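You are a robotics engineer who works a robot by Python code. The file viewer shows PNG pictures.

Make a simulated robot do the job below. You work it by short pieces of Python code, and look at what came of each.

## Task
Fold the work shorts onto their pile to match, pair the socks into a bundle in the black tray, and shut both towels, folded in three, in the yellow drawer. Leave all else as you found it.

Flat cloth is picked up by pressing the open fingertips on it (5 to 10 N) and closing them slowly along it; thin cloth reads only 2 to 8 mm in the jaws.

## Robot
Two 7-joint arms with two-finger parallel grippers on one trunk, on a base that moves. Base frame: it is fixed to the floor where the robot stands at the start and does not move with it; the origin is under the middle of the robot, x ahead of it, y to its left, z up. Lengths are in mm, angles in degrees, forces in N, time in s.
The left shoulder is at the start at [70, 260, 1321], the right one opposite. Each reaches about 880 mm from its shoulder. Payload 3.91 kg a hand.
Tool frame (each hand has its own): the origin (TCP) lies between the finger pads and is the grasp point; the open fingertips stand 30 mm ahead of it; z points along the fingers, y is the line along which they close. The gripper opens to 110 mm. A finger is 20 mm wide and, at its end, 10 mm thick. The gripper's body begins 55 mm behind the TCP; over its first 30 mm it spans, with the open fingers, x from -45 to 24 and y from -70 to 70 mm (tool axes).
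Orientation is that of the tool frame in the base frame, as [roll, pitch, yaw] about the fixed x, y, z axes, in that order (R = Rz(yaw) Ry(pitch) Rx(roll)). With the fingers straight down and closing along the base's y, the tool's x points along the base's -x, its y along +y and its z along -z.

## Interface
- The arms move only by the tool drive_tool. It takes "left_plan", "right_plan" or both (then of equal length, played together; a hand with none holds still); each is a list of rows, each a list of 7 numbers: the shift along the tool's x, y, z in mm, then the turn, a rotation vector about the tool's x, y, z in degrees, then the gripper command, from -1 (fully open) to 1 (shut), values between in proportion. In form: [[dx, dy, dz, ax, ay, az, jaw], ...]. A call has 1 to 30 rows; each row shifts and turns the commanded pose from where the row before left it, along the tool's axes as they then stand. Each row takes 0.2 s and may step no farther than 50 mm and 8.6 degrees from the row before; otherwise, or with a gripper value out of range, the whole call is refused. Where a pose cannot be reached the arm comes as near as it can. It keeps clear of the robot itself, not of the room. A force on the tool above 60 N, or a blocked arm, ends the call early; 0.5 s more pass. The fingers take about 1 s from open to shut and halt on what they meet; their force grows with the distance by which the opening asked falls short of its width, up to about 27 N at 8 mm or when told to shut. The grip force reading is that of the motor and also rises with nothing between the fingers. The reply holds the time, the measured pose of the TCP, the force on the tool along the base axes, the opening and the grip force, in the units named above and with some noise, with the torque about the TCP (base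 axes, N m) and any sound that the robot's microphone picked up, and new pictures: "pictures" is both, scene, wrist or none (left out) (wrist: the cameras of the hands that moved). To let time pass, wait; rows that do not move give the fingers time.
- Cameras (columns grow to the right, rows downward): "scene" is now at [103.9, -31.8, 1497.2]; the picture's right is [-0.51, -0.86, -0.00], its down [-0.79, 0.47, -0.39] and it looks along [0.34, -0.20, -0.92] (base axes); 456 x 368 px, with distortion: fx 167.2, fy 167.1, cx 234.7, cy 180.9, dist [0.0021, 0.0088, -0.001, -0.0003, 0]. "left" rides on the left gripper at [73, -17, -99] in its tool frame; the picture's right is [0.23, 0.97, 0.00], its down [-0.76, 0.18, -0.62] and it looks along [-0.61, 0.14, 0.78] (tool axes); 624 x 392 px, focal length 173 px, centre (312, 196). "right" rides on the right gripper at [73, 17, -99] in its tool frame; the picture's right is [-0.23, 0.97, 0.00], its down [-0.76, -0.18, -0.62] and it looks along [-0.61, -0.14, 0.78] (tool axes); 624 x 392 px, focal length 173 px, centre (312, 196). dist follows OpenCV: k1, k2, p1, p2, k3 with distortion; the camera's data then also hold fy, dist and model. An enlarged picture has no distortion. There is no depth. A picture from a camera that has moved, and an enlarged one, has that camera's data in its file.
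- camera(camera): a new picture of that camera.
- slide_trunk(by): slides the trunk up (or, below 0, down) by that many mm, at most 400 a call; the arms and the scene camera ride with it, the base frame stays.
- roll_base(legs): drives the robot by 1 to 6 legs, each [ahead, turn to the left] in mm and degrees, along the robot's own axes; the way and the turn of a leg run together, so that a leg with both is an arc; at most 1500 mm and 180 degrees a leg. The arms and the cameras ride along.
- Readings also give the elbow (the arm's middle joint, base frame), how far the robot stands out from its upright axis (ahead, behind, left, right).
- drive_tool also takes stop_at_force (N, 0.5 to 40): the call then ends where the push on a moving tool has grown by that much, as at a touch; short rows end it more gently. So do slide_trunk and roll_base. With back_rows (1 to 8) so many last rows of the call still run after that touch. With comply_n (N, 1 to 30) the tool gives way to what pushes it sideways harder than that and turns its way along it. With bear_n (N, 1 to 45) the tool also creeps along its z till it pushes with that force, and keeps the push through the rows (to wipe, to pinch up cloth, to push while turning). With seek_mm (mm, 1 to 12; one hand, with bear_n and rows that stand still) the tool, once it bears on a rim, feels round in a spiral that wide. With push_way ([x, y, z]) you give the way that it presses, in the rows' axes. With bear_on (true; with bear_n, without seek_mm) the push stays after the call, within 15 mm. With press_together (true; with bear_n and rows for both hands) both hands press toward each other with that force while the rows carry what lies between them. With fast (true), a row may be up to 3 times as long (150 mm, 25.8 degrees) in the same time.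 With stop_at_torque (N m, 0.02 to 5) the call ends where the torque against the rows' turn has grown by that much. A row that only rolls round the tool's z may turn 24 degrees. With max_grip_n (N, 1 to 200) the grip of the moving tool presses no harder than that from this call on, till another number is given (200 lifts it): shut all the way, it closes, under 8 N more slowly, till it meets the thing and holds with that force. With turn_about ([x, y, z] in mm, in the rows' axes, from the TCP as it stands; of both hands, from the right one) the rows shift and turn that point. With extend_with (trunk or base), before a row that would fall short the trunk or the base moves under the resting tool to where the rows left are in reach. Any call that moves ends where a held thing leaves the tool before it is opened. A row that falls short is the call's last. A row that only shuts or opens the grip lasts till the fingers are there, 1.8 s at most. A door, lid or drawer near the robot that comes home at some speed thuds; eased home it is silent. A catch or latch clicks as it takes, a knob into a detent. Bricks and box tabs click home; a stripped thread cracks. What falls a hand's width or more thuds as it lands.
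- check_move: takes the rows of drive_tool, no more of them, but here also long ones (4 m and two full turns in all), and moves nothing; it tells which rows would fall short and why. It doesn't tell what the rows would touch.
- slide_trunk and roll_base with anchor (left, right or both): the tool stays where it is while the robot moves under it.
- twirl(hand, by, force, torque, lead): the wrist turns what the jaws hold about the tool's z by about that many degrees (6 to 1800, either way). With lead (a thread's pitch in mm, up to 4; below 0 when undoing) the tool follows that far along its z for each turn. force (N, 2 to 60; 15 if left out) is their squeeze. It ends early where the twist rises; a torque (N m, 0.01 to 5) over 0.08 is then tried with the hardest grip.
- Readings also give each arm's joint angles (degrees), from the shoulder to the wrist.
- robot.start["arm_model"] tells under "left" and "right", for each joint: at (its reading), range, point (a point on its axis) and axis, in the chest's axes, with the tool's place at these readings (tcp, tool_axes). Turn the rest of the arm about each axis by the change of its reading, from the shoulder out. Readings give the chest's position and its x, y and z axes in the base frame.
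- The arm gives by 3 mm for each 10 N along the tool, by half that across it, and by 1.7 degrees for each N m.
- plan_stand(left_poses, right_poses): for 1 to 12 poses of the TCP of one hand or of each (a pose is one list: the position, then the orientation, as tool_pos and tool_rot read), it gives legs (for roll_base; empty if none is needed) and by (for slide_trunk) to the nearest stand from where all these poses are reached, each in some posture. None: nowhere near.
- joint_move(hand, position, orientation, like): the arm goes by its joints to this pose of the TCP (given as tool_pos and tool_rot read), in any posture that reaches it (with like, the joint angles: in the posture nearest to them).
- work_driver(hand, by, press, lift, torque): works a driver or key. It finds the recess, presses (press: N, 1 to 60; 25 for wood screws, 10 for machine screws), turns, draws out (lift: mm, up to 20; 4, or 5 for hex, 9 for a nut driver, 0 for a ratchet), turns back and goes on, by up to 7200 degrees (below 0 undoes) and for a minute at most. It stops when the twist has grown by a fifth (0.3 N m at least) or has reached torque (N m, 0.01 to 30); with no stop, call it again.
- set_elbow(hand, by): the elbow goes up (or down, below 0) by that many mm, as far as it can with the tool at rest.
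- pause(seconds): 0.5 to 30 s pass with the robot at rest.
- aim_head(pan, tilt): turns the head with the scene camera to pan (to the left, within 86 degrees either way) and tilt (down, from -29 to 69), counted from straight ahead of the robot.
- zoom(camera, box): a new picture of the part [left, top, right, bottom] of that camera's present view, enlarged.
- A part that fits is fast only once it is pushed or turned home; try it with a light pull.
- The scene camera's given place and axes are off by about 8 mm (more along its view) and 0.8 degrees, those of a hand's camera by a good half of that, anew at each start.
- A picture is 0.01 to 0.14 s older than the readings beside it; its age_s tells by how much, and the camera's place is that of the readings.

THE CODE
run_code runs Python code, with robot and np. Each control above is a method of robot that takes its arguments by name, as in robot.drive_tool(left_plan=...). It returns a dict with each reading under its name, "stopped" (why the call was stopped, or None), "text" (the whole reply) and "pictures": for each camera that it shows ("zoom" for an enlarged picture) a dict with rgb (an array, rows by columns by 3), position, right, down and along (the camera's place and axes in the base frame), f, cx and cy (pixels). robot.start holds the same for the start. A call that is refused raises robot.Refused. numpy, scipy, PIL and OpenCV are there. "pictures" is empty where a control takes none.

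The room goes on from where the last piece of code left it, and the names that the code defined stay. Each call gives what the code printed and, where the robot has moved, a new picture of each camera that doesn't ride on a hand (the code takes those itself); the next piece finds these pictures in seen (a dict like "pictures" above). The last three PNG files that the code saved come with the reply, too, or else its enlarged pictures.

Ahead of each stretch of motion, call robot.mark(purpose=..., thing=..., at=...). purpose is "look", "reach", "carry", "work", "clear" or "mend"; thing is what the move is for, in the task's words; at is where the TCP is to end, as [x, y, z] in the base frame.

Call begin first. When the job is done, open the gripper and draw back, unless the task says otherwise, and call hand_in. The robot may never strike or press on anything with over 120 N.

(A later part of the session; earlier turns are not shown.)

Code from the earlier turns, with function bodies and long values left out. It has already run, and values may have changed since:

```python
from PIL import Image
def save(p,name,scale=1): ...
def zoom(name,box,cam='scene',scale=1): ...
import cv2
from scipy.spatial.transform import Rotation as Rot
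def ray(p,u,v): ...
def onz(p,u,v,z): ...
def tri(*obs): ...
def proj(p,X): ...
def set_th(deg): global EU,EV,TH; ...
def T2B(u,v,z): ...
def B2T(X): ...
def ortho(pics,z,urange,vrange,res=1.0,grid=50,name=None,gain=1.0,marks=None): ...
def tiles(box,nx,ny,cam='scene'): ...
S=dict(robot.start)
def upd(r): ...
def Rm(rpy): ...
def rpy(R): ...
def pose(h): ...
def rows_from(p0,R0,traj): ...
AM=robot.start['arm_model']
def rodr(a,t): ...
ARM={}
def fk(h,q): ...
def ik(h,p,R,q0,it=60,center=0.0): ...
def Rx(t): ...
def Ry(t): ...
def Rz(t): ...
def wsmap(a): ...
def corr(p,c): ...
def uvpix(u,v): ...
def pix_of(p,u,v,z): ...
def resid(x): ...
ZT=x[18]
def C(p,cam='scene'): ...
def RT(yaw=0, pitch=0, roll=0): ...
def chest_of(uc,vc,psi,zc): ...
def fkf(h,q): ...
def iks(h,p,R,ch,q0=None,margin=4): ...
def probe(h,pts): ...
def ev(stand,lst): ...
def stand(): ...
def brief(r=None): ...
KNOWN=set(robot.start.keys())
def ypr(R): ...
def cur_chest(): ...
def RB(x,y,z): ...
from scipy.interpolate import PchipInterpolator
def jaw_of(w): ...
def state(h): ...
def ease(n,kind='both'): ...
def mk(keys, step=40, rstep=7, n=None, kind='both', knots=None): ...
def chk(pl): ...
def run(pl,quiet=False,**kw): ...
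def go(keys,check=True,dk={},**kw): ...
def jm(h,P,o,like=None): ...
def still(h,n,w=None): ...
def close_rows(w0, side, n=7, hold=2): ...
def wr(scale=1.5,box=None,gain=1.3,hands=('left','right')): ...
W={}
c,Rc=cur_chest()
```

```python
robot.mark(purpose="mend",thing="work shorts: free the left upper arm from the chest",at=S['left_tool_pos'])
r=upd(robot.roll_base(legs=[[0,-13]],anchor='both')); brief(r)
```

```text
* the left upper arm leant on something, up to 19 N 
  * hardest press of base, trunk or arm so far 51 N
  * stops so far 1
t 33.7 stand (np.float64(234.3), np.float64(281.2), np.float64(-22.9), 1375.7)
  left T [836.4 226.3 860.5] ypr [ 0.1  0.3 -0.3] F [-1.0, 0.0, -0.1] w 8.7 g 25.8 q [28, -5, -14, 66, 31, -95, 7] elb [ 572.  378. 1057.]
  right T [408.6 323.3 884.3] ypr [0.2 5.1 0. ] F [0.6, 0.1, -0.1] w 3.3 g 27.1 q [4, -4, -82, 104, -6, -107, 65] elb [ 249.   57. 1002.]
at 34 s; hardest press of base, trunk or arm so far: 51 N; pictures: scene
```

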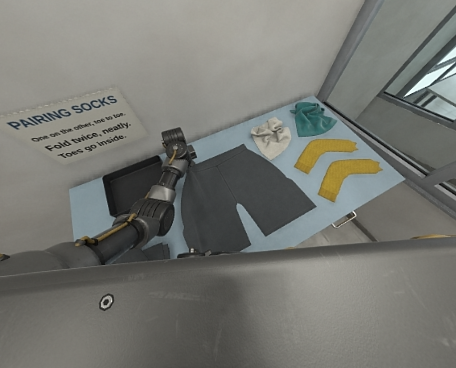

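```python
def j2lim(j1): return np.interp(j1,[11,38,60,80],[-8.3,-15.5,-19,-22])
def dik(h,q,pl_,Rl):
    A=ARM[h]; lo,hi=A['rng'][:,0]+1.5,A['rng'][:,1]-1.5
    for it in range(25):
        P,Q,pts,axs=fk(h,q); e=np.r_[(pl_-P)/300,Rot.from_matrix(Rl@Q.T).as_rotvec()]
        if np.linalg.norm(e)<1e-3: break
        J=np.vstack([np.cross(axs,P-pts).T/300,axs.T]); w=np.ones(7)
        for _ in range(3):
            Jw=J*w; dq=Jw.T@np.linalg.solve(Jw@Jw.T+1e-3*np.eye(6),e)
            bad=((q<=lo+1e-6)&(dq<0))|((q>=hi-1e-6)&(dq>0))
            if not bad.any(): break
            w[bad]=0
        n=np.abs(dq).max(); dq*=min(1,0.1/max(n,1e-9)); q=np.clip(q+np.degrees(dq),lo,hi)
    return q,np.linalg.norm(e)*300
def sim(pl,verbose=False,ch=None,q0=None):
    c,Rc=ch or cur_chest(); ok=True; body={}
    for k,rows in pl.items():
        h=k[:-5]; q=np.array(S[h+'_joint angles'],float) if q0 is None else np.array(q0[h],float); p,R=pose(h); qs=[];es=[];bs=[]
        for r_ in rows:
            p=p+R@np.array(r_[:3]); R=R@Rot.from_rotvec(r_[3:6],degrees=True).as_matrix()
            q,e=dik(h,q,Rc.T@(p-c),Rc.T@R); qs.append(q.copy()); es.append(e); P,Q,E,W5,W6=fkf(h,q); bs.append([B2T(Rc@x+c) for x in (E,W5,W6,P)])
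            if verbose: print('   ',h[0],B2T(p).round(),q.round().astype(int).tolist(),round(e))
        qs=np.array(qs); m=qs[:,1]-j2lim(qs[:,0]); bs=np.array(bs); body[h]=bs
        print('  sim',h,'chest margin %.1f'%m.min(),'err %.0f'%max(es),'qmin',qs.min(0).round().astype(int).tolist(),'qmax',qs.max(0).round().astype(int).tolist(),'elbow zmin %.0f vmin %.0f'%(bs[:,0,2].min(),bs[:,0,1].min()))
        if m.min()<2.0 and m.min()<m[0]-0.3: ok=False
    return ok
def go(keys,check=True,dk={},force=False,**kw):
    pl=mk(keys,**kw)
    if check:
        a=chk(pl); b=sim(pl)
        if not(a and b) and not force: print('NOT MOVED'); return None
    return run(pl,**dk)
KNOWN|={'left joints allow a turn about the tool\'s z of','right joints allow a turn about the tool\'s z of','stops so far','hardest press of base, trunk or arm so far'}
robot.mark(purpose="work",thing="work shorts: fold left half onto right half",at=T2B(410,-177,850).tolist())
r=go({'left':[(835,180,895,0,3,0,0)],'right':[(408,215,940,0,22,0,0)]},step=25,rstep=5)
```

```text
6 rows: every row is in reach
  sim left chest margin 7.5 err 0 qmin [28, -6, -21, 66, 31, -97, 7] qmax [31, -5, -15, 67, 33, -95, 11] elbow zmin 1058 vmin 358
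  sim right chest margin 5.4 err 0 qmin [4, -3, -93, 107, -12, -110, 66] qmax [17, 12, -83, 129, -6, -107, 83] elbow zmin 1001 vmin -73
t 35.4 stand (np.float64(234.3), np.float64(281.2), np.float64(-22.9), 1375.7)
  left T [835.3 179.9 895. ] ypr [0.2 3.  0.1] F [-0.4, 0.0, 0.0] w 8.7 g 24.9 q [31, -6, -22, 67, 33, -97, 12] elb [ 583.  359. 1070.]
  right T [407.8 214.9 940.3] ypr [-0.1 21.8  0.2] F [0.5, 0.4, -0.1] w 3.3 g 27.0 q [17, 12, -92, 129, -13, -110, 83] elb [ 281.  -72. 1014.]
at 36 s; hardest press of base, trunk or arm so far: 51 N; pictures: scene
```

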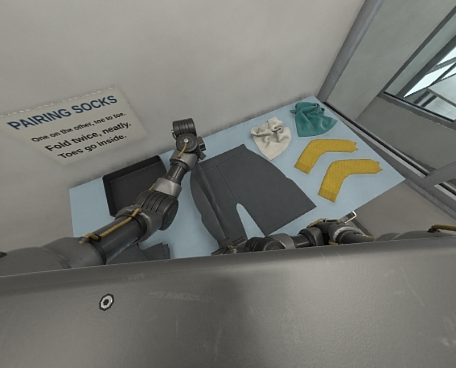

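```python
def sim_rot(dpsi,dz=0):
    u,v,psi,zc=stand(); qs={}
    for h in ('left','right'):
        q=np.array(S[h+'_joint angles'],float); p,R=pose(h); mm=99
        for s in np.linspace(0,1,10)[1:]:
            c,Rc=chest_of(u,v,psi+dpsi*s,zc+dz*s); q,e=dik(h,q,Rc.T@(p-c),Rc.T@R); mm=min(mm,q[1]-j2lim(q[0]))
        qs[h]=q; print(h,q.round(),round(e),'margin',round(mm,1))
    return (c,Rc),qs
ch,qs=sim_rot(-22)
keys={'left':[(835,100,915,0,5,0,0),(835,10,895,0,10,0,0),(835,-58,850,0,15,0,0)],'right':[(408,81,962,0,24,0,0),(408,-70,930,0,15,0,0),(408,-176,850,0,0,8,0)]}
sim(mk(keys,step=28),verbose=True,ch=ch,q0=qs)
```

```text
left [  16.   12.   -9.   91.   42. -108.   11.] 0 margin 9.4
right [  13.    5.  -88.  123.  -12. -103.   57.] 0 margin 13.7
    l [835. 174. 898.] [16, 12, -10, 91, 41, -108, 12] 0
    l [835. 162. 902.] [18, 12, -11, 90, 41, -108, 13] 0
    l [835. 145. 908.] [20, 11, -13, 89, 41, -108, 15] 0
    l [835. 127. 912.] [22, 11, -15, 87, 41, -108, 16] 0
    l [835. 109. 915.] [23, 10, -16, 85, 41, -107, 18] 0
    l [835.  91. 915.] [25, 8, -18, 83, 41, -106, 19] 0
    l [835.  73. 913.] [27, 7, -19, 79, 41, -103, 20] 0
    l [835.  55. 909.] [29, 5, -19, 76, 40, -101, 21] 0
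    l [835.  37. 904.] [30, 3, -20, 72, 40, -97, 21] 0
    l [835.  20. 898.] [32, 1, -20, 68, 40, -94, 22] 0
    l [835.   3. 892.] [33, -1, -19, 63, 39, -90, 23] 0
    l [835. -13. 884.] [35, -4, -18, 58, 38, -86, 24] 0
    l [835. -29. 874.] [37, -6, -17, 51, 36, -81, 26] 0
    l [835. -44. 863.] [39, -8, -16, 44, 34, -75, 29] 0
    l [835. -53. 854.] [41, -9, -14, 39, 32, -71, 31] 0
    l [835. -58. 850.] [42, -10, -14, 35, 30, -69, 32] 0
  sim left chest margin 6.7 err 0 qmin [16, -10, -20, 35, 30, -108, 12] qmax [42, 12, -10, 91, 41, -69, 32] elbow zmin 1029 vmin 174
    r [408. 205. 943.] [13, 6, -87, 124, -11, -102, 55] 0
    r [408. 186. 949.] [12, 8, -85, 127, -10, -102, 52] 0
    r [408. 157. 955.] [11, 11, -80, 129, -8, -101, 45] 0
    r [408. 127. 960.] [9, 14, -75, 132, -3, -100, 35] 0
    r [408.  97. 962.] [6, 16, -69, 133, 3, -99, 24] 0
    r [408.  67. 962.] [3, 16, -63, 134, 11, -98, 10] 0
    r [408.  36. 958.] [0, 15, -57, 133, 20, -98, -5] 0
    r [408.   5. 952.] [-1, 13, -51, 131, 28, -100, -19] 0
    r [408. -25. 944.] [-1, 11, -45, 128, 33, -103, -30] 0
    r [408. -54. 935.] [0, 10, -40, 125, 36, -105, -38] 0
    r [408. -81. 925.] [1, 9, -35, 121, 38, -106, -44] 0
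    r [ 408. -107.  911.] [3, 7, -30, 115, 39, -108, -51] 0
    r [ 408. -132.  893.] [5, 5, -25, 108, 40, -109, -57] 0
    r [ 408. -154.  873.] [7, 3, -21, 100, 39, -109, -62] 0
    r [ 408. -169.  858.] [10, 2, -18, 94, 39, -109, -65] 0
    r [ 408. -176.  850.] [11, 1, -17, 91, 38, -109, -66] 0
  sim right chest margin 9.6 err 0 qmin [-1, 1, -87, 91, -11, -109, -66] qmax [13, 16, -17, 134, 40, -98, 55] elbow zmin 1000 vmin -42
at 36 s; hardest press of base, trunk or arm so far: 51 N; pictures: none, as the robot has not moved
```

```python
r=upd(robot.roll_base(legs=[[0,-22]],anchor='both')); brief(r)
keys={'left':[(835,100,915,0,5,0,0),(835,10,895,0,10,0,0),(835,-58,852,0,12,4,0)],'right':[(408,81,962,0,24,0,0),(408,-70,930,0,15,0,0),(408,-176,852,0,0,10,0)]}
r=go(keys,step=26)
def top(ur=(330,930),vr=(-300,250),z=None,res=0.7,gain=1.3,name='o.png',n=(2,2),marks=None,grid=50):
    z=ZT+3 if z is None else z
    p=robot.camera(camera='scene')['pictures']['scene']; pc=C(p)
    uv,_=proj(pc,[T2B(u,v,z) for u in ur for v in vr]); l,t=np.clip(uv.min(0),0,[456,368]); r_,b=np.clip(uv.max(0),0,[453,365])
    global LAST; LAST=[pc]+[C(t_) for t_ in tiles([l,t,r_,b],*n)]
    return ortho(LAST,z,ur,vr,res=res,gain=gain,name=name,marks=marks,grid=grid)
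top(); wr(1.3)
```

```text
t 39.6 stand (np.float64(236.8), np.float64(276.2), np.float64(-44.6), 1375.7)
  left T [835.3 179.2 894.5] ypr [-0.3  2.9 -0.2] F [-1.0, -0.1, -0.2] w 8.7 g 25.0 q [15, 12, -8, 92, 40, -108, 11] elb [ 609.  375. 1025.]
  right T [408.3 215.2 940.2] ypr [ 0.  22.1 -0. ] F [0.6, 0.0, -0.2] w 3.3 g 27.2 q [13, 5, -89, 123, -13, -103, 58] elb [ 163.  -15. 1006.]
17 rows: right hand would fall short: row 9, 10, 11, 12, 13, 14, 15, 16, 17 (row 9: the arm would meet the robot's body; short by 5.0 mm and 0.0 degrees; another posture of the arm reaches the last pose; with extend_with the robot looks for a place from which the rows are in reach)
  sim left chest margin 7.1 err 0 qmin [16, -10, -20, 28, 27, -108, 12] qmax [46, 12, -9, 92, 40, -71, 35] elbow zmin 1027 vmin 159
  sim right chest margin 9.4 err 0 qmin [-1, 1, -88, 91, -13, -111, -67] qmax [13, 17, -16, 134, 40, -98, 57] elbow zmin 1000 vmin -46
NOT MOVED
at 40 s; hardest press of base, trunk or arm so far: 51 N; pictures: scene, o.png, w.png
```

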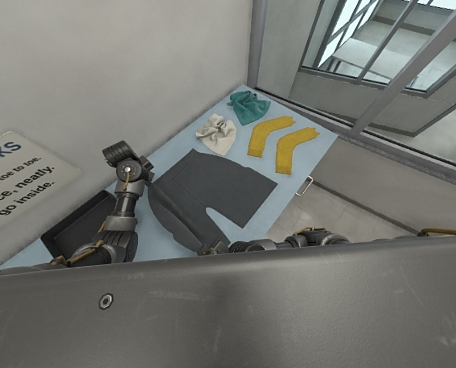

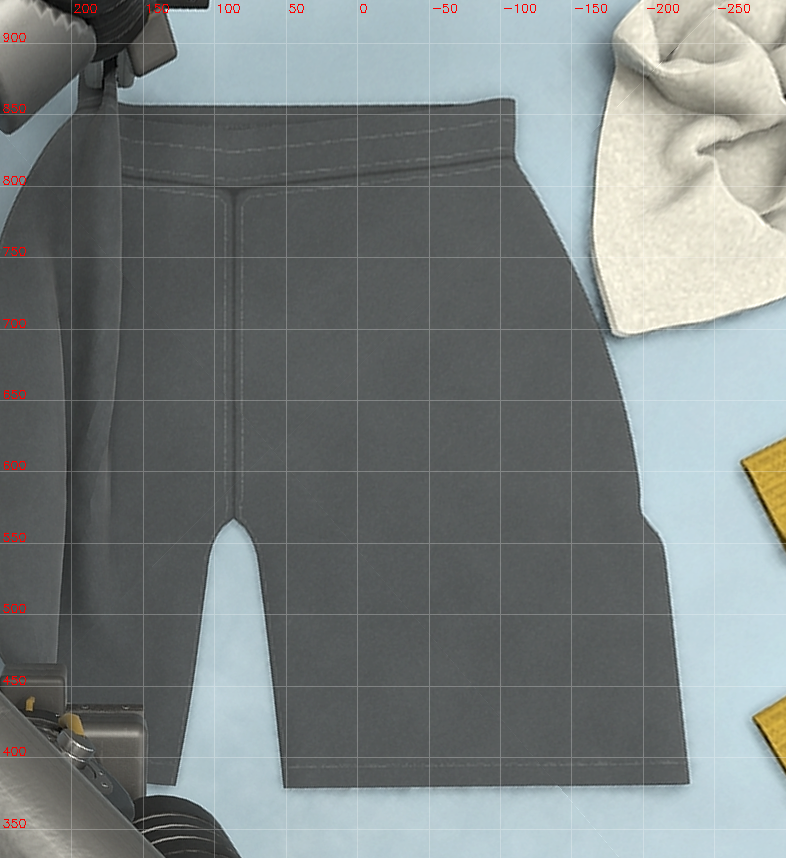

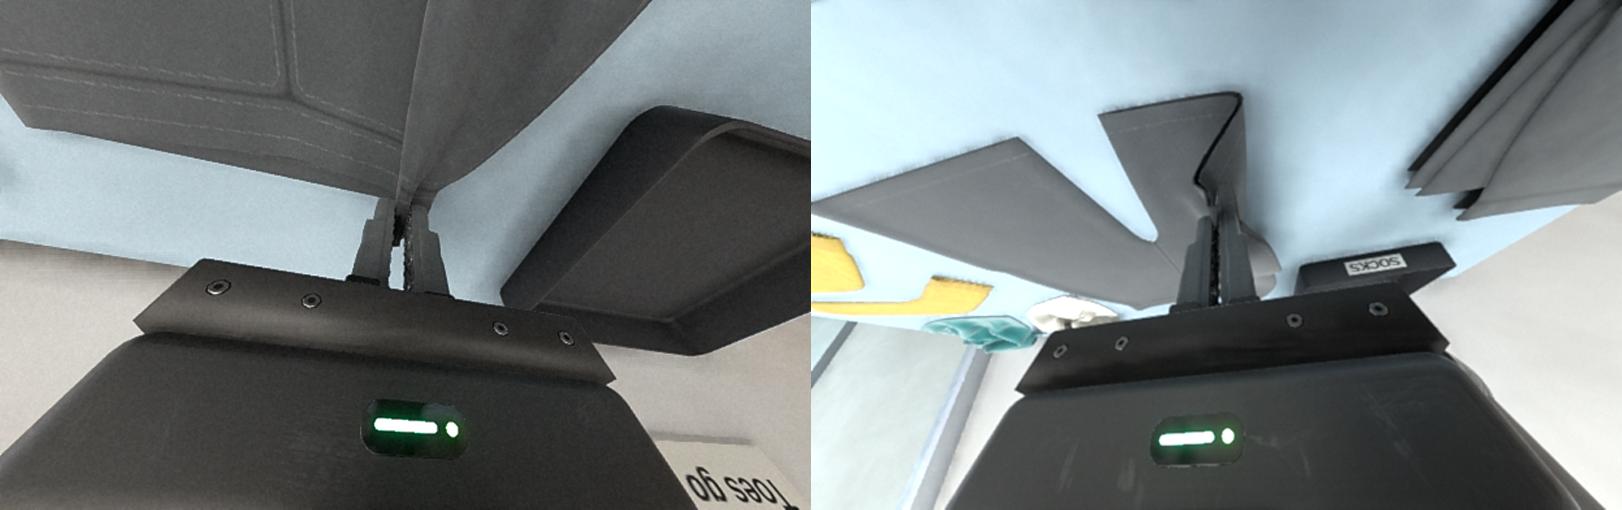

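```python
best=None
for p1,p2,p3 in ((30,26,5),(34,32,10),(38,38,15),(42,42,22)):
    keys={'left':[(835,100,915,0,5,0,0),(835,10,895,0,10,0,0),(835,-54,852,0,12,0,0)],'right':[(408,81,955,0,p1,0,0),(408,-70,920,0,p2,0,0),(408,-174,850,0,p3,5,0)]}
    pl_=mk(keys,step=26)
    if chk(pl_) and sim(pl_): best=keys; break
print(best)
if best: r=run(pl_); top(); wr(1.3)
```

```text
17 rows: every row is in reach
  sim left chest margin 7.2 err 0 qmin [16, -9, -20, 38, 29, -108, 12] qmax [42, 12, -9, 92, 40, -72, 31] elbow zmin 1027 vmin 177
  sim right chest margin 9.0 err 0 qmin [-8, 1, -89, 93, -13, -106, -80] qmax [16, 23, -23, 134, 63, -87, 58] elbow zmin 997 vmin -98
{'left': [(835, 100, 915, 0, 5, 0, 0), (835, 10, 895, 0, 10, 0, 0), (835, -54, 852, 0, 12, 0, 0)], 'right': [(408, 81, 955, 0, 30, 0, 0), (408, -70, 920, 0, 26, 0, 0), (408, -174, 850, 0, 5, 5, 0)]}
t 43.7 stand (np.float64(236.7), np.float64(276.4), np.float64(-44.6), 1375.8)
  left T [834.9 -54.1 852.2] ypr [-0.  11.6 -0.1] F [-2.2, -0.7, 0.5] w 8.7 g 25.5 q [42, -9, -12, 38, 29, -72, 32] elb [ 616.  177. 1117.]
  right T [ 408.2 -174.   850.9] ypr [-0.1  5.3  5. ] F [2.2, 2.0, 0.6] w 3.3 g 26.9 q [9, 3, -22, 94, 56, -105, -78] elb [ 162.  -24. 1007.]
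at 44 s; hardest press of base, trunk or arm so far: 51 N; pictures: scene, o.png, w.png
```

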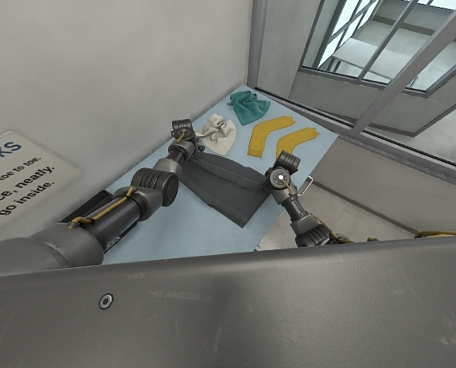

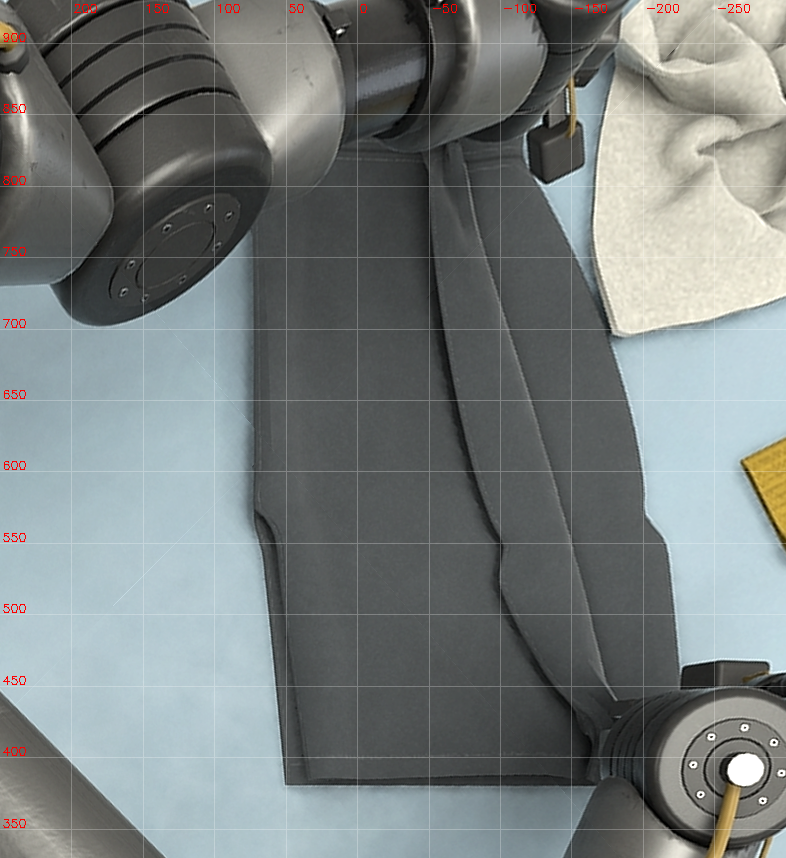

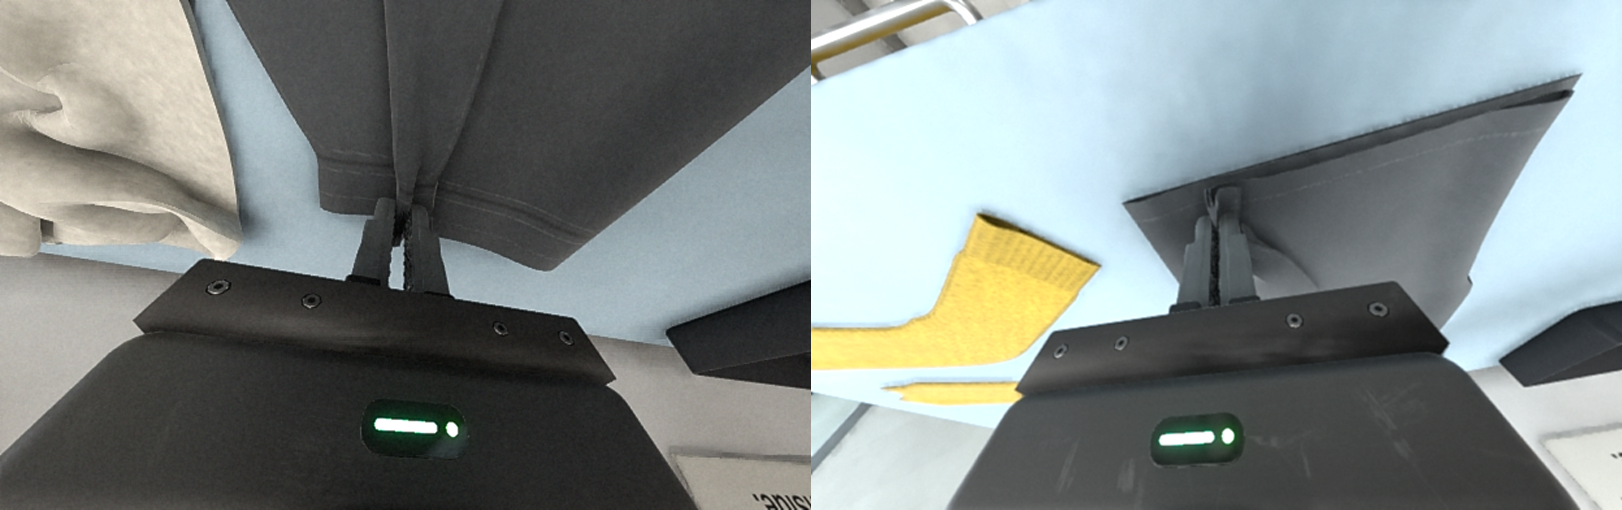

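```python
r=go({'left':[(835,-47,843,0,12,0,0),(835,-50,843,0,12,0,30),(835,-60,844,0,14,-3,60)],'right':[(406,-165,843,0,3,2,0),(406,-168,843,0,3,0,30),(406,-178,844,0,3,-3,60)]},step=12,n=7,knots=[0,2,4,6],kind='lin')
top(); wr(1.3,[170,60,454,270])
```

```text
7 rows: every row is in reach
  sim left chest margin 6.6 err 0 qmin [40, -9, -12, 37, 28, -72, 32] qmax [41, -8, -11, 39, 29, -68, 33] elbow zmin 1111 vmin 179
  sim right chest margin 12.2 err 0 qmin [9, 4, -31, 94, 56, -105, -75] qmax [9, 7, -25, 95, 57, -100, -71] elbow zmin 1007 vmin -38
t 45.8 stand (np.float64(236.7), np.float64(276.4), np.float64(-44.6), 1375.8)
  left T [835.2 -59.6 844.9] ypr [ 0.3 14.2 -3. ] F [-0.4, 0.8, 0.4] w 60.3 g 0.4 q [40, -9, -12, 39, 28, -68, 33] elb [ 609.  181. 1110.]
  right T [ 405.5 -177.7  842.9] ypr [ 0.1  2.8 -2.9] F [0.2, 0.3, 0.3] w 60.3 g 0.2 q [9, 7, -31, 94, 56, -100, -70] elb [ 144.  -38. 1008.]
at 46 s; hardest press of base, trunk or arm so far: 51 N; pictures: scene, o.png, w.png
```

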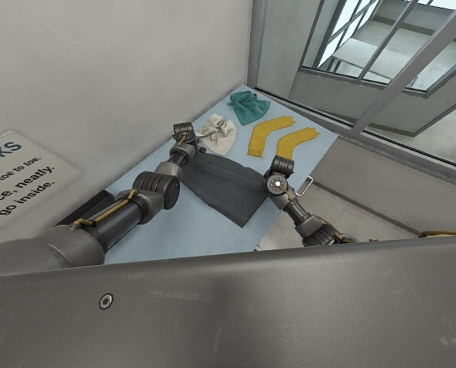

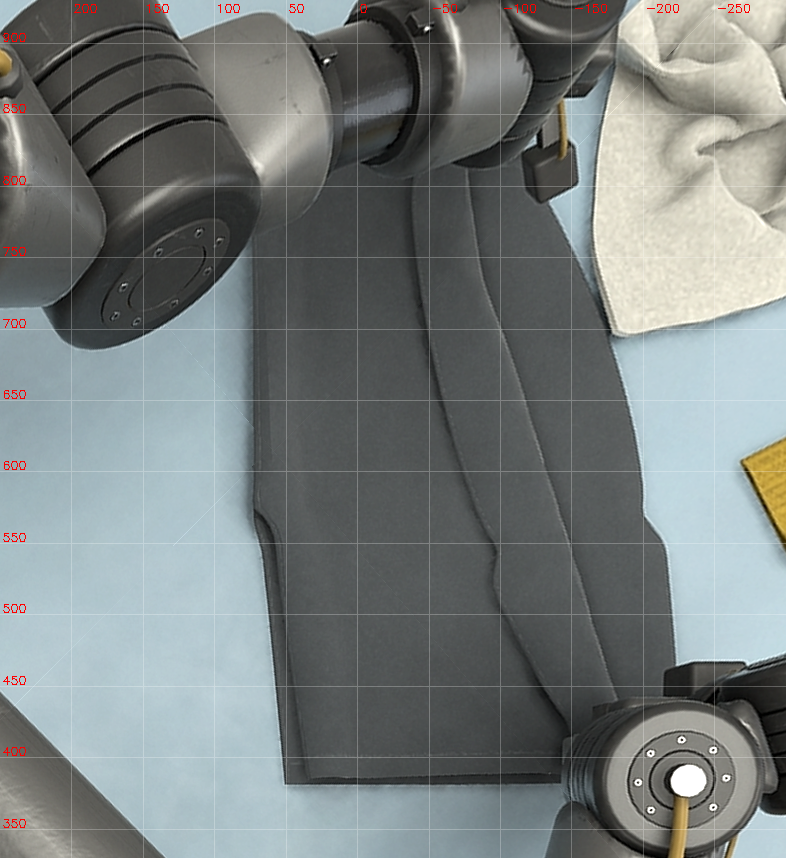

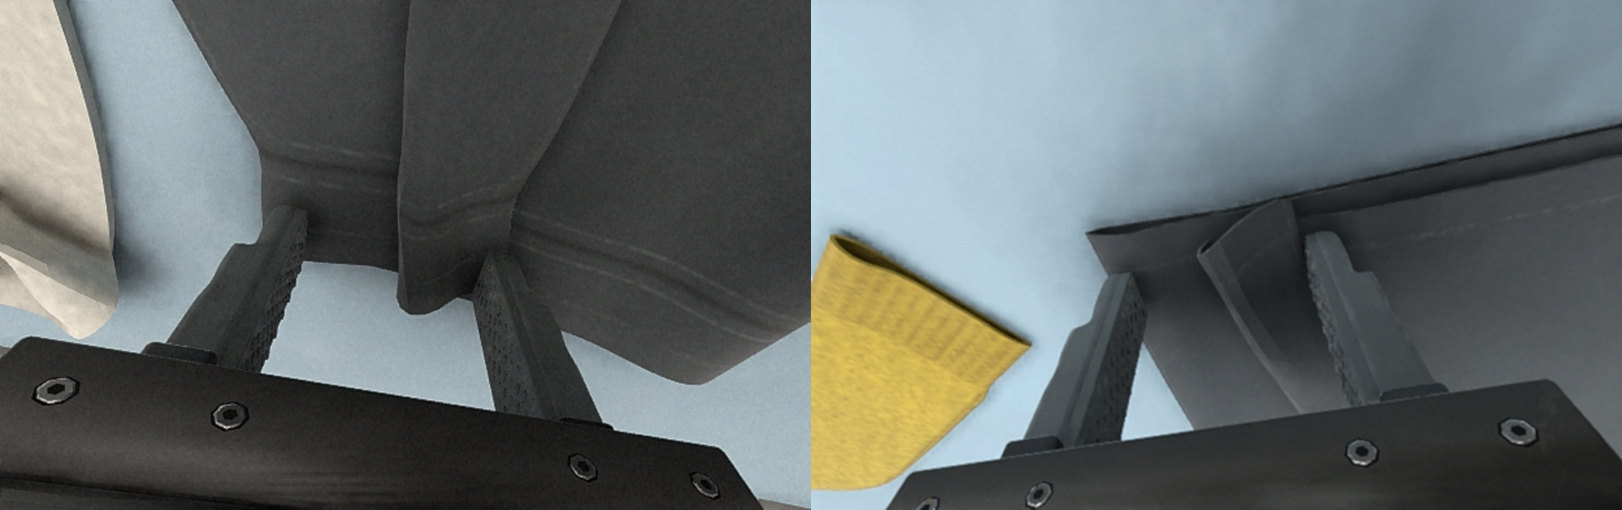

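```python
robot.mark(purpose="work",thing="work shorts: smooth the turned-over seam out flat",at=T2B(500,-225,840).tolist())
keys={'left':[(828,-52,872,0,10,-3,55),(745,-22,872,0,0,-8,10),(725,-18,848,0,0,-8,0)],'right':[(408,-168,872,0,3,-3,55),(485,-85,872,0,0,-8,10),(500,-72,848,0,0,-8,0)]}
r=go(keys,step=28)
if r:
    r=go({'left':[(725,-18,834,0,0,-8,0)],'right':[(500,-72,834,0,0,-8,0)]},step=2,kind='lin',check=False,dk=dict(stop_at_force=1.5))
    wr(1.3,[170,60,454,270])
```

```text
9 rows: right hand would fall short: row 5, 6, 7 (row 5: the arm would meet the robot's body; short by 24.0 mm and 1.0 degrees; another posture of the arm reaches the last pose; with extend_with the robot looks for a place from which the rows are in reach)
  sim left chest margin 0.7 err 0 qmin [22, -11, -12, 43, 29, -92, 24] qmax [39, -8, -9, 72, 35, -71, 31] elbow zmin 1045 vmin 185
  sim right chest margin 11.9 err 0 qmin [10, 1, -61, 86, 53, -107, -68] qmax [21, 12, -33, 101, 57, -101, -39] elbow zmin 1010 vmin -78
NOT MOVED
at 46 s; hardest press of base, trunk or arm so far: 51 N; pictures: scene
```

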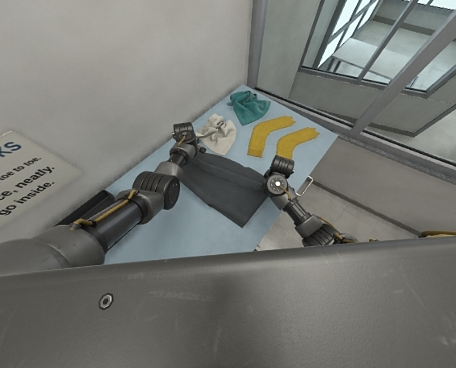

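```python
def segd(p,a,b):
    t=np.clip((p-a)@(b-a)/((b-a)@(b-a)),0,1); return np.linalg.norm(p-a-t*(b-a))
def camd(h,q):
    P,Q,E,W5,W6=fkf(h,np.array(q,float)); cam=P+Q@np.array([73,-17 if h=='left' else 17,-99.]); return segd(cam,E,W5)
for q in ([-1,11,-45,128,33,-103,-30],[-1,13,-51,131,28,-100,-19],[0,15,-57,133,20,-98,-5],[9,3,-22,94,56,-105,-78],[17,9,-50,101,55,-107,-50]): print(round(camd('right',q)))
print(round(camd('left',[16.9,-4.6,-55.9,94.5,33.1,-111.2,23.8])),round(camd('left',[15,12,-8,92,40,-108,11])),round(camd('left',AM['left']['at'])))
def segsegd(a,b,c_,d):
    return min(segd(a+(b-a)*t,c_,d) for t in np.linspace(0,1,9))
def sim(pl,verbose=False,ch=None,q0=None,quiet=False):
    c,Rc=ch or cur_chest(); ok=True; body={}; global SIMQ; SIMQ={}
    n=len(next(iter(pl.values())))
    for h in ('left','right'):
        rows=pl.get(h+'_plan'); idle=rows is None
        if idle: rows=[[0]*7]*n
        q=np.array(S[h+'_joint angles'],float) if q0 is None else np.array(q0[h],float); p,R=pose(h); qs=[];es=[];bs=[];cs=[]
        for r_ in rows:
            p=p+R@np.array(r_[:3]); R=R@Rot.from_rotvec(r_[3:6],degrees=True).as_matrix()
            q,e=dik(h,q,Rc.T@(p-c),Rc.T@R); qs.append(q.copy()); es.append(e); P,Q,E,W5,W6=fkf(h,q)
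            sh=np.array([70,260 if h=='left' else -260,0.]); bs.append([B2T(Rc@x+c) for x in (sh,E,W5,W6,P)]); cs.append(camd(h,q))
            if verbose and not idle: print('   ',h[0],B2T(p).round(),q.round().astype(int).tolist(),round(e),'cam',round(cs[-1]))
        qs=np.array(qs); m=qs[:,1]-j2lim(qs[:,0]); bs=np.array(bs); body[h]=bs; SIMQ[h]=qs[-1]
        if idle: continue
        if not quiet: print('  sim',h,'chest margin %.1f'%m.min(),'cam %.0f'%min(cs),'err %.0f'%max(es),'qmin',qs.min(0).round().astype(int).tolist(),'qmax',qs.max(0).round().astype(int).tolist(),'elbow zmin %.0f vmin %.0f'%(bs[:,1,2].min(),bs[:,1,1].min()))
        if m.min()<2.0 and m.min()<m[0]-0.3: ok=False
    d=min(segsegd(body['left'][k][i],body['left'][k][i+1],body['right'][k][j],body['right'][k][j+1]) for k in range(0,n,max(1,n//8)) for i in range(1,4) for j in range(1,4))
    if not quiet: print('  arm-arm axis distance %.0f'%d)
    return ok
for yr,rl in ((-30,-20),(-45,-25)):
    keys={'left':[(828,-52,872,0,10,-6,55),(750,-25,872,0,3,rl+5,10),(730,-18,848,0,0,rl,0)],'right':[(408,-168,872,-8,5,-3,55),(485,-85,872,yr+5,8,-8,10),(500,-72,848,yr,8,-8,0)]}
    pl_=mk(keys,step=28); chk(pl_); sim(pl_)
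```

```text
76
78
81
102
77
78 74 93
9 rows: every row is in reach
  sim left chest margin -7.5 cam 108 err 0 qmin [18, -18, -11, 43, 24, -85, 17] qmax [39, -8, 7, 78, 31, -71, 31] elbow zmin 1041 vmin 186
  sim right chest margin 13.2 cam 72 err 0 qmin [10, 2, -67, 86, 57, -105, -67] qmax [23, 12, -33, 102, 64, -99, -16] elbow zmin 1009 vmin -83
  arm-arm axis distance 194
9 rows: right hand would fall short: row 4, 5, 6, 7 (row 4: the arm would meet the robot's body; short by 24.0 mm and 7.0 degrees; another posture of the arm reaches the last pose; with extend_with the robot looks for a place from which the rows are in reach)
  sim left chest margin -11.6 cam 111 err 0 qmin [17, -22, -11, 44, 18, -82, 14] qmax [39, -8, 15, 81, 30, -71, 31] elbow zmin 1042 vmin 187
  sim right chest margin 13.6 cam 69 err 0 qmin [10, 2, -71, 84, 57, -108, -67] qmax [26, 13, -33, 101, 66, -102, -1] elbow zmin 1009 vmin -96
  arm-arm axis distance 185
at 46 s; hardest press of base, trunk or arm so far: 51 N; pictures: scene
```

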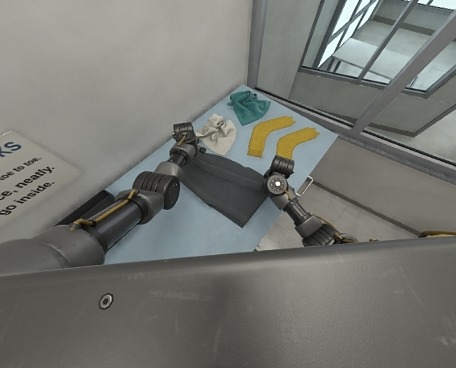

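```python
for yr,pr_,rl,pl2 in ((25,5,8,5),(25,5,12,10),(35,10,12,0)):
    keys={'left':[(828,-52,872,0,10,2,55),(750,-25,872,0,pl2,rl,10),(730,-18,848,0,pl2,rl,0),(730,-18,840,0,pl2,rl,0),(730,-90,840,0,pl2+5,rl-4,0),(725,-155,840,0,pl2+10,rl-8,0)],'right':[(408,-168,872,8,5,-3,55),(485,-85,872,yr,pr_,-5,10),(500,-72,848,yr,pr_,-5,0),(500,-72,840,yr,pr_,-5,0),(500,-150,840,yr,pr_,-5,0),(500,-228,840,yr,pr_,-5,0)]}
    pl_=mk(keys,step=28); chk(pl_); sim(pl_)
```

```text
17 rows: left hand would fall short: row 16, 17 (row 16: the arm is stretched; short by 11.0 mm and 1.0 degrees; the last pose is in reach with the trunk moved by -150.0 mm; with extend_with the robot looks for a place from which the rows are in reach)
  sim left chest margin -2.7 cam 98 err 9 qmin [32, -20, -32, 9, 0, -97, 29] qmax [53, -6, -12, 57, 45, -60, 79] elbow zmin 1073 vmin 104
  sim right chest margin 3.4 cam 99 err 0 qmin [9, -7, -45, 75, 36, -104, -92] qmax [19, 9, -12, 102, 56, -88, -71] elbow zmin 1008 vmin -47
  arm-arm axis distance 175
17 rows: left hand would fall short: row 15, 16, 17 (row 15: the arm is stretched; short by 11.0 mm and 1.0 degrees; the last pose is in reach with the trunk moved by -50.0 mm; with extend_with the robot looks for a place from which the rows are in reach)
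  sim left chest margin -3.1 cam 99 err 17 qmin [33, -21, -40, 9, 0, -97, 30] qmax [53, -6, -12, 54, 48, -63, 83] elbow zmin 1079 vmin 101
  sim right chest margin 3.4 cam 99 err 0 qmin [9, -7, -45, 75, 36, -104, -92] qmax [19, 9, -12, 102, 56, -88, -71] elbow zmin 1008 vmin -47
  arm-arm axis distance 159
17 rows: left hand would fall short: row 14, 15, 16, 17 (row 14: the arm is stretched; short by 7.0 mm and 1.0 degrees; the last pose is in reach with the trunk moved by -50.0 mm; with extend_with the robot looks for a place from which the rows are in reach)
  sim left chest margin -1.2 cam 96 err 21 qmin [35, -19, -28, 6, 0, -99, 29] qmax [55, -8, -12, 50, 42, -64, 75] elbow zmin 1089 vmin 100
  sim right chest margin -1.9 cam 98 err 0 qmin [6, -11, -34, 76, 33, -104, -109] qmax [19, 9, -2, 102, 56, -88, -71] elbow zmin 1004 vmin -49
  arm-arm axis distance 204
at 46 s; hardest press of base, trunk or arm so far: 51 N; pictures: scene
```

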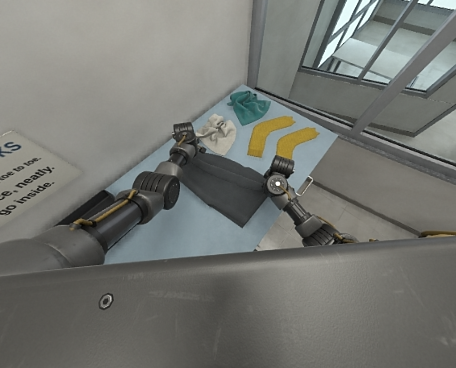

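```python
keys={'right':[(408,-170,875,10,5,-3,60),(520,-80,880,60,0,0,100),(595,-35,862,90,0,0,110),(600,-35,848,90,0,0,110)]}
pl_=mk(keys,step=35); chk(pl_); sim(pl_,verbose=True)
keys2={'right':keys['right']+[(600,-35,840,90,0,0,110),(600,-120,840,90,0,0,110),(600,-212,840,90,0,0,110)],'left':[tuple(state('left'))]*5+[(835,-85,847,0,18,-9,60),(835,-108,850.5,0,22,-15,60)]}
pl_=mk(keys2,step=35); chk(pl_); sim(pl_)
```

```text
18 rows: right hand would fall short: row 14, 15, 16, 17, 18 (row 14: the arm would meet the robot's body; short by 18.0 mm and 7.0 degrees; another posture of the arm reaches the last pose; with extend_with the robot looks for a place from which the rows are in reach)
    r [ 406. -177.  850.] [9, 7, -31, 96, 56, -101, -71] 0 cam 101
    r [ 406. -174.  866.] [9, 9, -32, 100, 55, -104, -72] 0 cam 99
    r [ 409. -169.  875.] [9, 9, -32, 102, 53, -105, -76] 0 cam 101
    r [ 414. -161.  877.] [9, 9, -33, 102, 51, -106, -79] 0 cam 104
    r [ 424. -152.  878.] [10, 8, -34, 102, 49, -106, -82] 0 cam 107
    r [ 436. -141.  878.] [11, 7, -35, 100, 47, -107, -84] 0 cam 109
    r [ 451. -129.  879.] [12, 5, -37, 99, 45, -107, -87] 0 cam 111
    r [ 467. -117.  879.] [14, 3, -39, 96, 42, -108, -89] 0 cam 113
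    r [ 484. -105.  880.] [15, 2, -40, 94, 40, -108, -91] 0 cam 115
    r [501. -93. 880.] [17, -1, -41, 91, 38, -107, -94] 0 cam 118
    r [516. -83. 880.] [17, -3, -42, 89, 36, -107, -97] 0 cam 121
    r [531. -72. 880.] [18, -5, -41, 86, 33, -106, -101] 0 cam 125
    r [547. -61. 878.] [19, -7, -41, 83, 30, -104, -105] 0 cam 130
    r [563. -49. 875.] [19, -10, -41, 80, 27, -102, -110] 0 cam 136
    r [579. -40. 871.] [20, -12, -40, 76, 24, -100, -114] 0 cam 140
    r [591. -35. 865.] [21, -14, -39, 72, 23, -98, -116] 0 cam 144
    r [597. -35. 857.] [22, -15, -38, 69, 22, -95, -116] 0 cam 146
    r [600. -35. 848.] [22, -16, -37, 67, 22, -93, -117] 0 cam 148
  sim right chest margin -4.6 cam 99 err 0 qmin [9, -16, -42, 67, 22, -108, -117] qmax [22, 9, -31, 102, 56, -93, -71] elbow zmin 1008 vmin -48
  arm-arm axis distance 121
24 rows: right hand would fall short: row 14, 15, 16, 17 (row 14: the arm would meet the robot's body; short by 20.0 mm and 8.0 degrees; another posture of the arm reaches the last pose; with extend_with the robot looks for a place from which the rows are in reach)
  sim left chest margin 3.5 cam 133 err 0 qmin [39, -12, -12, 39, 25, -68, 33] qmax [40, -9, -9, 39, 28, -53, 38] elbow zmin 1108 vmin 174
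  sim right chest margin -5.0 cam 99 err 0 qmin [9, -16, -42, 46, 11, -108, -128] qmax [36, 9, -14, 102, 56, -83, -71] elbow zmin 1008 vmin -65
  arm-arm axis distance 122
at 46 s; hardest press of base, trunk or arm so far: 51 N; pictures: scene
```

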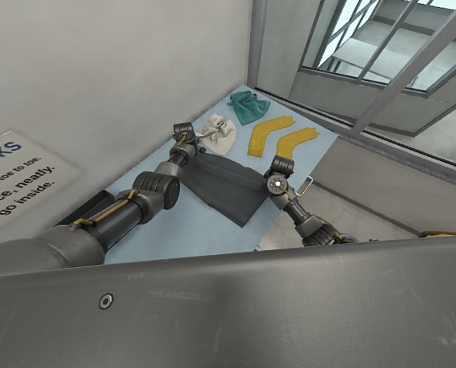

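```python
kA={'left':[(828,-52,872,0,10,2,55),(765,-22,872,0,4,6,10),(750,-16,848,0,3,6,0)],'right':[(408,-168,872,8,5,-3,55),(480,-90,872,22,5,-5,10),(495,-78,848,22,5,-5,0)]}
kB={'left':[(750,-16,840,0,3,6,0),(752,-70,840,0,6,3,0),(756,-122,841,0,12,-3,0)],'right':[(495,-78,840,22,5,-5,0),(495,-150,840,22,5,-3,0),(495,-222,840,22,5,0,0)]}
pl_=mk({h:kA[h]+kB[h] for h in kA},step=28); a=chk(pl_); b=sim(pl_)
if a and b:
    r=go(kA,step=28,check=False)
    r=go({h:[kB[h][0][:2]+(833,)+kB[h][0][3:]] for h in kB},step=2,kind='lin',check=False,dk=dict(stop_at_force=1.5))
    wr(1.3,[170,60,454,270])
```

```text
15 rows: every row is in reach
  sim left chest margin -0.9 cam 99 err 0 qmin [32, -18, -26, 25, 27, -96, 27] qmax [45, -6, -13, 57, 42, -63, 42] elbow zmin 1075 vmin 133
  sim right chest margin 3.5 cam 99 err 0 qmin [9, -7, -45, 73, 37, -104, -91] qmax [21, 9, -11, 102, 56, -93, -70] elbow zmin 1008 vmin -47
  arm-arm axis distance 208
at 46 s; hardest press of base, trunk or arm so far: 51 N; pictures: scene
```

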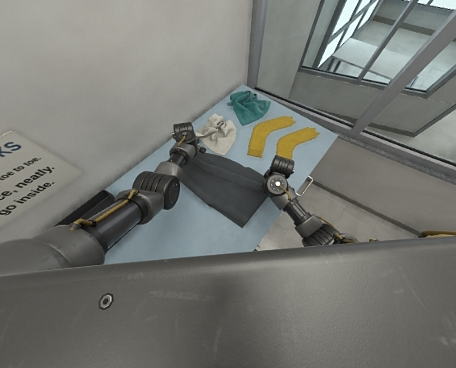

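```python
def trk(h,keys,q0=None,ch=None,s0=None,n=14):
    c,Rc=ch or cur_chest(); q=np.array(S[h+'_joint angles'],float) if q0 is None else np.array(q0,float)
    k=np.vstack([state(h) if s0 is None else s0,np.array(keys,float)]); F=PchipInterpolator(np.linspace(0,1,len(k)),k); m=99;cm=999;em=0
    for x in F(np.linspace(0,1,n+1)[1:]):
        q,e=dik(h,q,Rc.T@(T2B(*x[:3])-c),Rc.T@RT(*x[3:6])); m=min(m,q[1]-j2lim(q[0])); cm=min(cm,camd(h,q)); em=max(em,e)
    return round(m,1),round(cm),round(em),q.round().astype(int).tolist()
for u_ in (750,780):
 for pe,re_ in ((12,-3),(20,-5),(25,-8),(30,-10),(25,-2),(35,-12),(30,-18)):
    print(u_,pe,re_,trk('left',[(828,-52,872,0,14,0,55),(u_+10,-22,872,0,pe*.7,0,10),(u_,-16,840,0,pe*.7,0,0),(u_,-70,840,0,pe*.85,re_/2,0),(u_,-118,841,0,pe,re_,0)]))
```

```text
750 12 -3 (np.float64(-1.4), 103, 0, [43, -18, -15, 29, 29, -65, 40])
750 20 -5 (np.float64(-1.4), 107, 0, [39, -17, -23, 35, 34, -62, 42])
750 25 -8 (np.float64(-1.2), 109, 0, [36, -16, -28, 39, 37, -59, 43])
750 30 -10 (np.float64(-0.9), 111, 0, [34, -15, -32, 40, 40, -55, 46])
750 25 -2 (np.float64(-1.8), 109, 0, [41, -18, -30, 29, 36, -61, 47])
750 35 -12 (np.float64(-0.7), 113, 0, [34, -15, -37, 39, 42, -52, 50])
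750 30 -18 (np.float64(-1.0), 111, 0, [29, -14, -28, 49, 37, -50, 46])
780 12 -3 (np.float64(1.1), 106, 0, [50, -16, -11, 18, 22, -59, 45])
780 20 -5 (np.float64(0.1), 110, 0, [43, -16, -19, 28, 30, -58, 43])
780 25 -8 (np.float64(0.2), 112, 0, [39, -16, -23, 33, 33, -55, 44])
780 30 -10 (np.float64(0.3), 114, 0, [37, -15, -28, 35, 36, -52, 46])
780 25 -2 (np.float64(-0.5), 112, 0, [46, -17, -26, 20, 30, -56, 50])
780 35 -12 (np.float64(0.3), 117, 0, [36, -15, -32, 35, 38, -49, 50])
780 30 -18 (np.float64(0.1), 114, 0, [32, -14, -23, 45, 34, -48, 45])
at 46 s; hardest press of base, trunk or arm so far: 51 N; pictures: none, as the robot has not moved
```

```python
def swing(h,q,by,ch=None):
    q=np.array(q,float); P0_,Q0_,E0,_,_=fkf(h,q); A=ARM[h]; lo,hi=A['rng'][:,0]+2,A['rng'][:,1]-2
    for it in range(300):
        P,Q,pts,axs=fk(h,q); J=np.vstack([np.cross(axs,P-pts).T/300,axs.T]); nv=np.linalg.svd(J)[2][-1]
        z0=fkf(h,q)[2][2]; dz=fkf(h,q+nv*0.5)[2][2]-z0
        if (z0-E0[2]-by)*np.sign(by)>=0: break
        q2=q+nv*np.sign(dz*by)*1.0; q2,_=dik(h,q2,fk(h,q)[0],Q0_)
        if (q2<=lo).any() or (q2>=hi).any(): break
        q=q2
    return q
for by in (20,40,60):
    q=swing('left',S['left_joint angles'],by); print(by,q.round(),round(fkf('left',q)[2][2]-fkf('left',np.array(S['left_joint angles']))[2][2]))
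    for u_ in (720,750):
        print('   ',u_,trk('left',[(828,-52,872,0,12,0,55),(u_+10,-22,872,0,6,0,10),(u_,-16,840,0,6,0,0),(u_,-70,840,0,8,0,0),(u_,-130,841,0,12,-3,0)],q0=q))
```

```text
20 [ 44. -14.  -0.  33.  41. -59.  15.] 21
    720 (np.float64(-5.9), 98, 0, [44, -22, -14, 26, 35, -62, 37])
    750 (np.float64(-4.0), 101, 0, [52, -20, -7, 10, 29, -54, 40])
40 [ 47. -17.  11.  28.  48. -51.   4.] 40
    720 (np.float64(-6.5), 104, 0, [44, -22, -14, 26, 35, -62, 37])
    750 (np.float64(-6.4), 122, 0, [53, -21, -6, 9, 29, -53, 40])
60 [ 51. -18.  25.  22.  51. -40.  -5.] 60
    720 (np.float64(-6.5), 104, 0, [44, -22, -14, 26, 35, -62, 37])
    750 (np.float64(-6.6), 125, 0, [53, -21, -6, 9, 29, -53, 40])
at 46 s; hardest press of base, trunk or arm so far: 51 N; pictures: none, as the robot has not moved
```

```python
def selfmotion(h,q,every=12):
    A=ARM[h]; lo,hi=A['rng'][:,0]+1.6,A['rng'][:,1]-1.6; Pq,Qq,_,_=fk(h,q); out=[]
    for sg in (1,-1):
        qq=np.array(q,float); prev=None; L=[]
        for it in range(400):
            P,Q,pts,axs=fk(h,qq); J=np.vstack([np.cross(axs,P-pts).T/300,axs.T]); nv=np.linalg.svd(J)[2][-1]
            nv*=sg*np.sign(nv[2]+1e-9) if prev is None else np.sign(nv@prev); prev=nv
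            qq,_=dik(h,qq+nv*1.0,Pq,Qq)
            if (qq<=lo).any() or (qq>=hi).any(): break
            if it%every==every-1: L.append(qq.copy())
        out=L[::-1]+[np.array(q,float)] if sg==1 else out+L
    return out
for q in selfmotion('left',np.array(S['left_joint angles'])): print(q.round().astype(int).tolist(),fkf('left',q)[2].round(),round(q[1]-j2lim(q[0]),1))
print()
q=np.array(trk('left',[(750,-118,841,0,12,-3,0)])[3],float)
for q in selfmotion('left',q): print(q.round().astype(int).tolist(),fkf('left',q)[2].round(),round(q[1]-j2lim(q[0]),1))
```

```text
[61, -14, 57, 7, 54, -13, -19] [ 404.  191. -166.] 4.7
[59, -17, 51, 12, 54, -19, -19] [ 396.  175. -174.] 2.2
[57, -18, 43, 15, 54, -26, -15] [ 390.  166. -182.] 1.0
[55, -18, 35, 18, 53, -32, -11] [ 382.  160. -191.] 0.2
[52, -18, 27, 21, 52, -38, -6] [ 375.  157. -201.] -0.2
[50, -17, 19, 24, 50, -45, -1] [ 367.  156. -212.] -0.1
[47, -16, 11, 27, 47, -50, 5] [ 358.  159. -224.] 0.5
[45, -15, 4, 30, 44, -56, 11] [ 351.  164. -236.] 1.5
[43, -13, -2, 34, 40, -61, 17] [ 344.  172. -247.] 3.0
[41, -11, -7, 37, 35, -65, 25] [ 337.  182. -257.] 4.7
[40, -9, -12, 39, 28, -68, 33] [ 333.  193. -265.] 6.6
[39, -7, -15, 41, 21, -70, 41] [ 330.  205. -271.] 8.6
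[39, -5, -18, 43, 14, -72, 49] [ 329.  217. -274.] 10.5
[39, -3, -20, 44, 6, -73, 58] [ 330.  227. -274.] 12.2
[39, -2, -21, 44, -2, -73, 67] [ 332.  237. -273.] 13.9
[40, 0, -23, 43, -10, -72, 75] [ 337.  245. -269.] 15.5
[42, 1, -26, 42, -18, -71, 84] [ 343.  253. -263.] 17.0
[44, 2, -29, 40, -25, -69, 92] [ 351.  258. -255.] 18.4
[46, 3, -32, 38, -32, -66, 100] [ 359.  262. -245.] 19.6
[48, 3, -37, 35, -38, -63, 108] [ 369.  264. -233.] 20.6
[51, 4, -43, 32, -42, -58, 115] [ 378.  263. -221.] 21.2
[54, 3, -49, 29, -46, -53, 121] [ 387.  259. -208.] 21.4
[56, 3, -56, 25, -49, -47, 127] [ 394.  253. -197.] 21.2
[58, 2, -64, 22, -51, -41, 133] [ 400.  244. -186.] 20.5
[60, 0, -72, 19, -53, -34, 138] [ 404.  233. -178.] 19.5
[62, -1, -79, 16, -54, -27, 142] [ 406.  221. -172.] 18.0
[63, -3, -87, 13, -54, -20, 146] [ 406.  208. -168.] 16.3
[64, -6, -95, 9, -54, -13, 150] [ 404.  192. -167.] 13.9

[45, -20, -10, 25, 34, -61, 33] [ 341.  126. -229.] -3.3
[43, -18, -15, 29, 29, -65, 40] [ 335.  136. -241.] -1.7
[42, -16, -19, 32, 23, -68, 48] [ 332.  146. -249.] 0.1
[41, -14, -22, 35, 15, -70, 56] [ 331.  157. -255.] 2.0
[41, -12, -25, 36, 7, -71, 64] [ 332.  167. -258.] 3.8
[42, -11, -27, 36, -1, -72, 73] [ 336.  176. -257.] 5.4
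[43, -9, -29, 36, -9, -71, 81] [ 341.  183. -254.] 6.8
[44, -8, -31, 34, -16, -70, 89] [ 348.  189. -248.] 8.1
[46, -8, -34, 32, -24, -68, 98] [ 357.  192. -239.] 9.1
[49, -7, -38, 28, -30, -64, 105] [ 366.  192. -227.] 9.7
[51, -8, -42, 24, -36, -60, 112] [ 375.  188. -214.] 9.9
[54, -9, -48, 19, -39, -54, 118] [ 383.  179. -199.] 9.3
[57, -11, -53, 12, -41, -48, 121] [ 388.  164. -183.] 7.7
at 46 s; hardest press of base, trunk or arm so far: 51 N; pictures: none, as the robot has not moved
```

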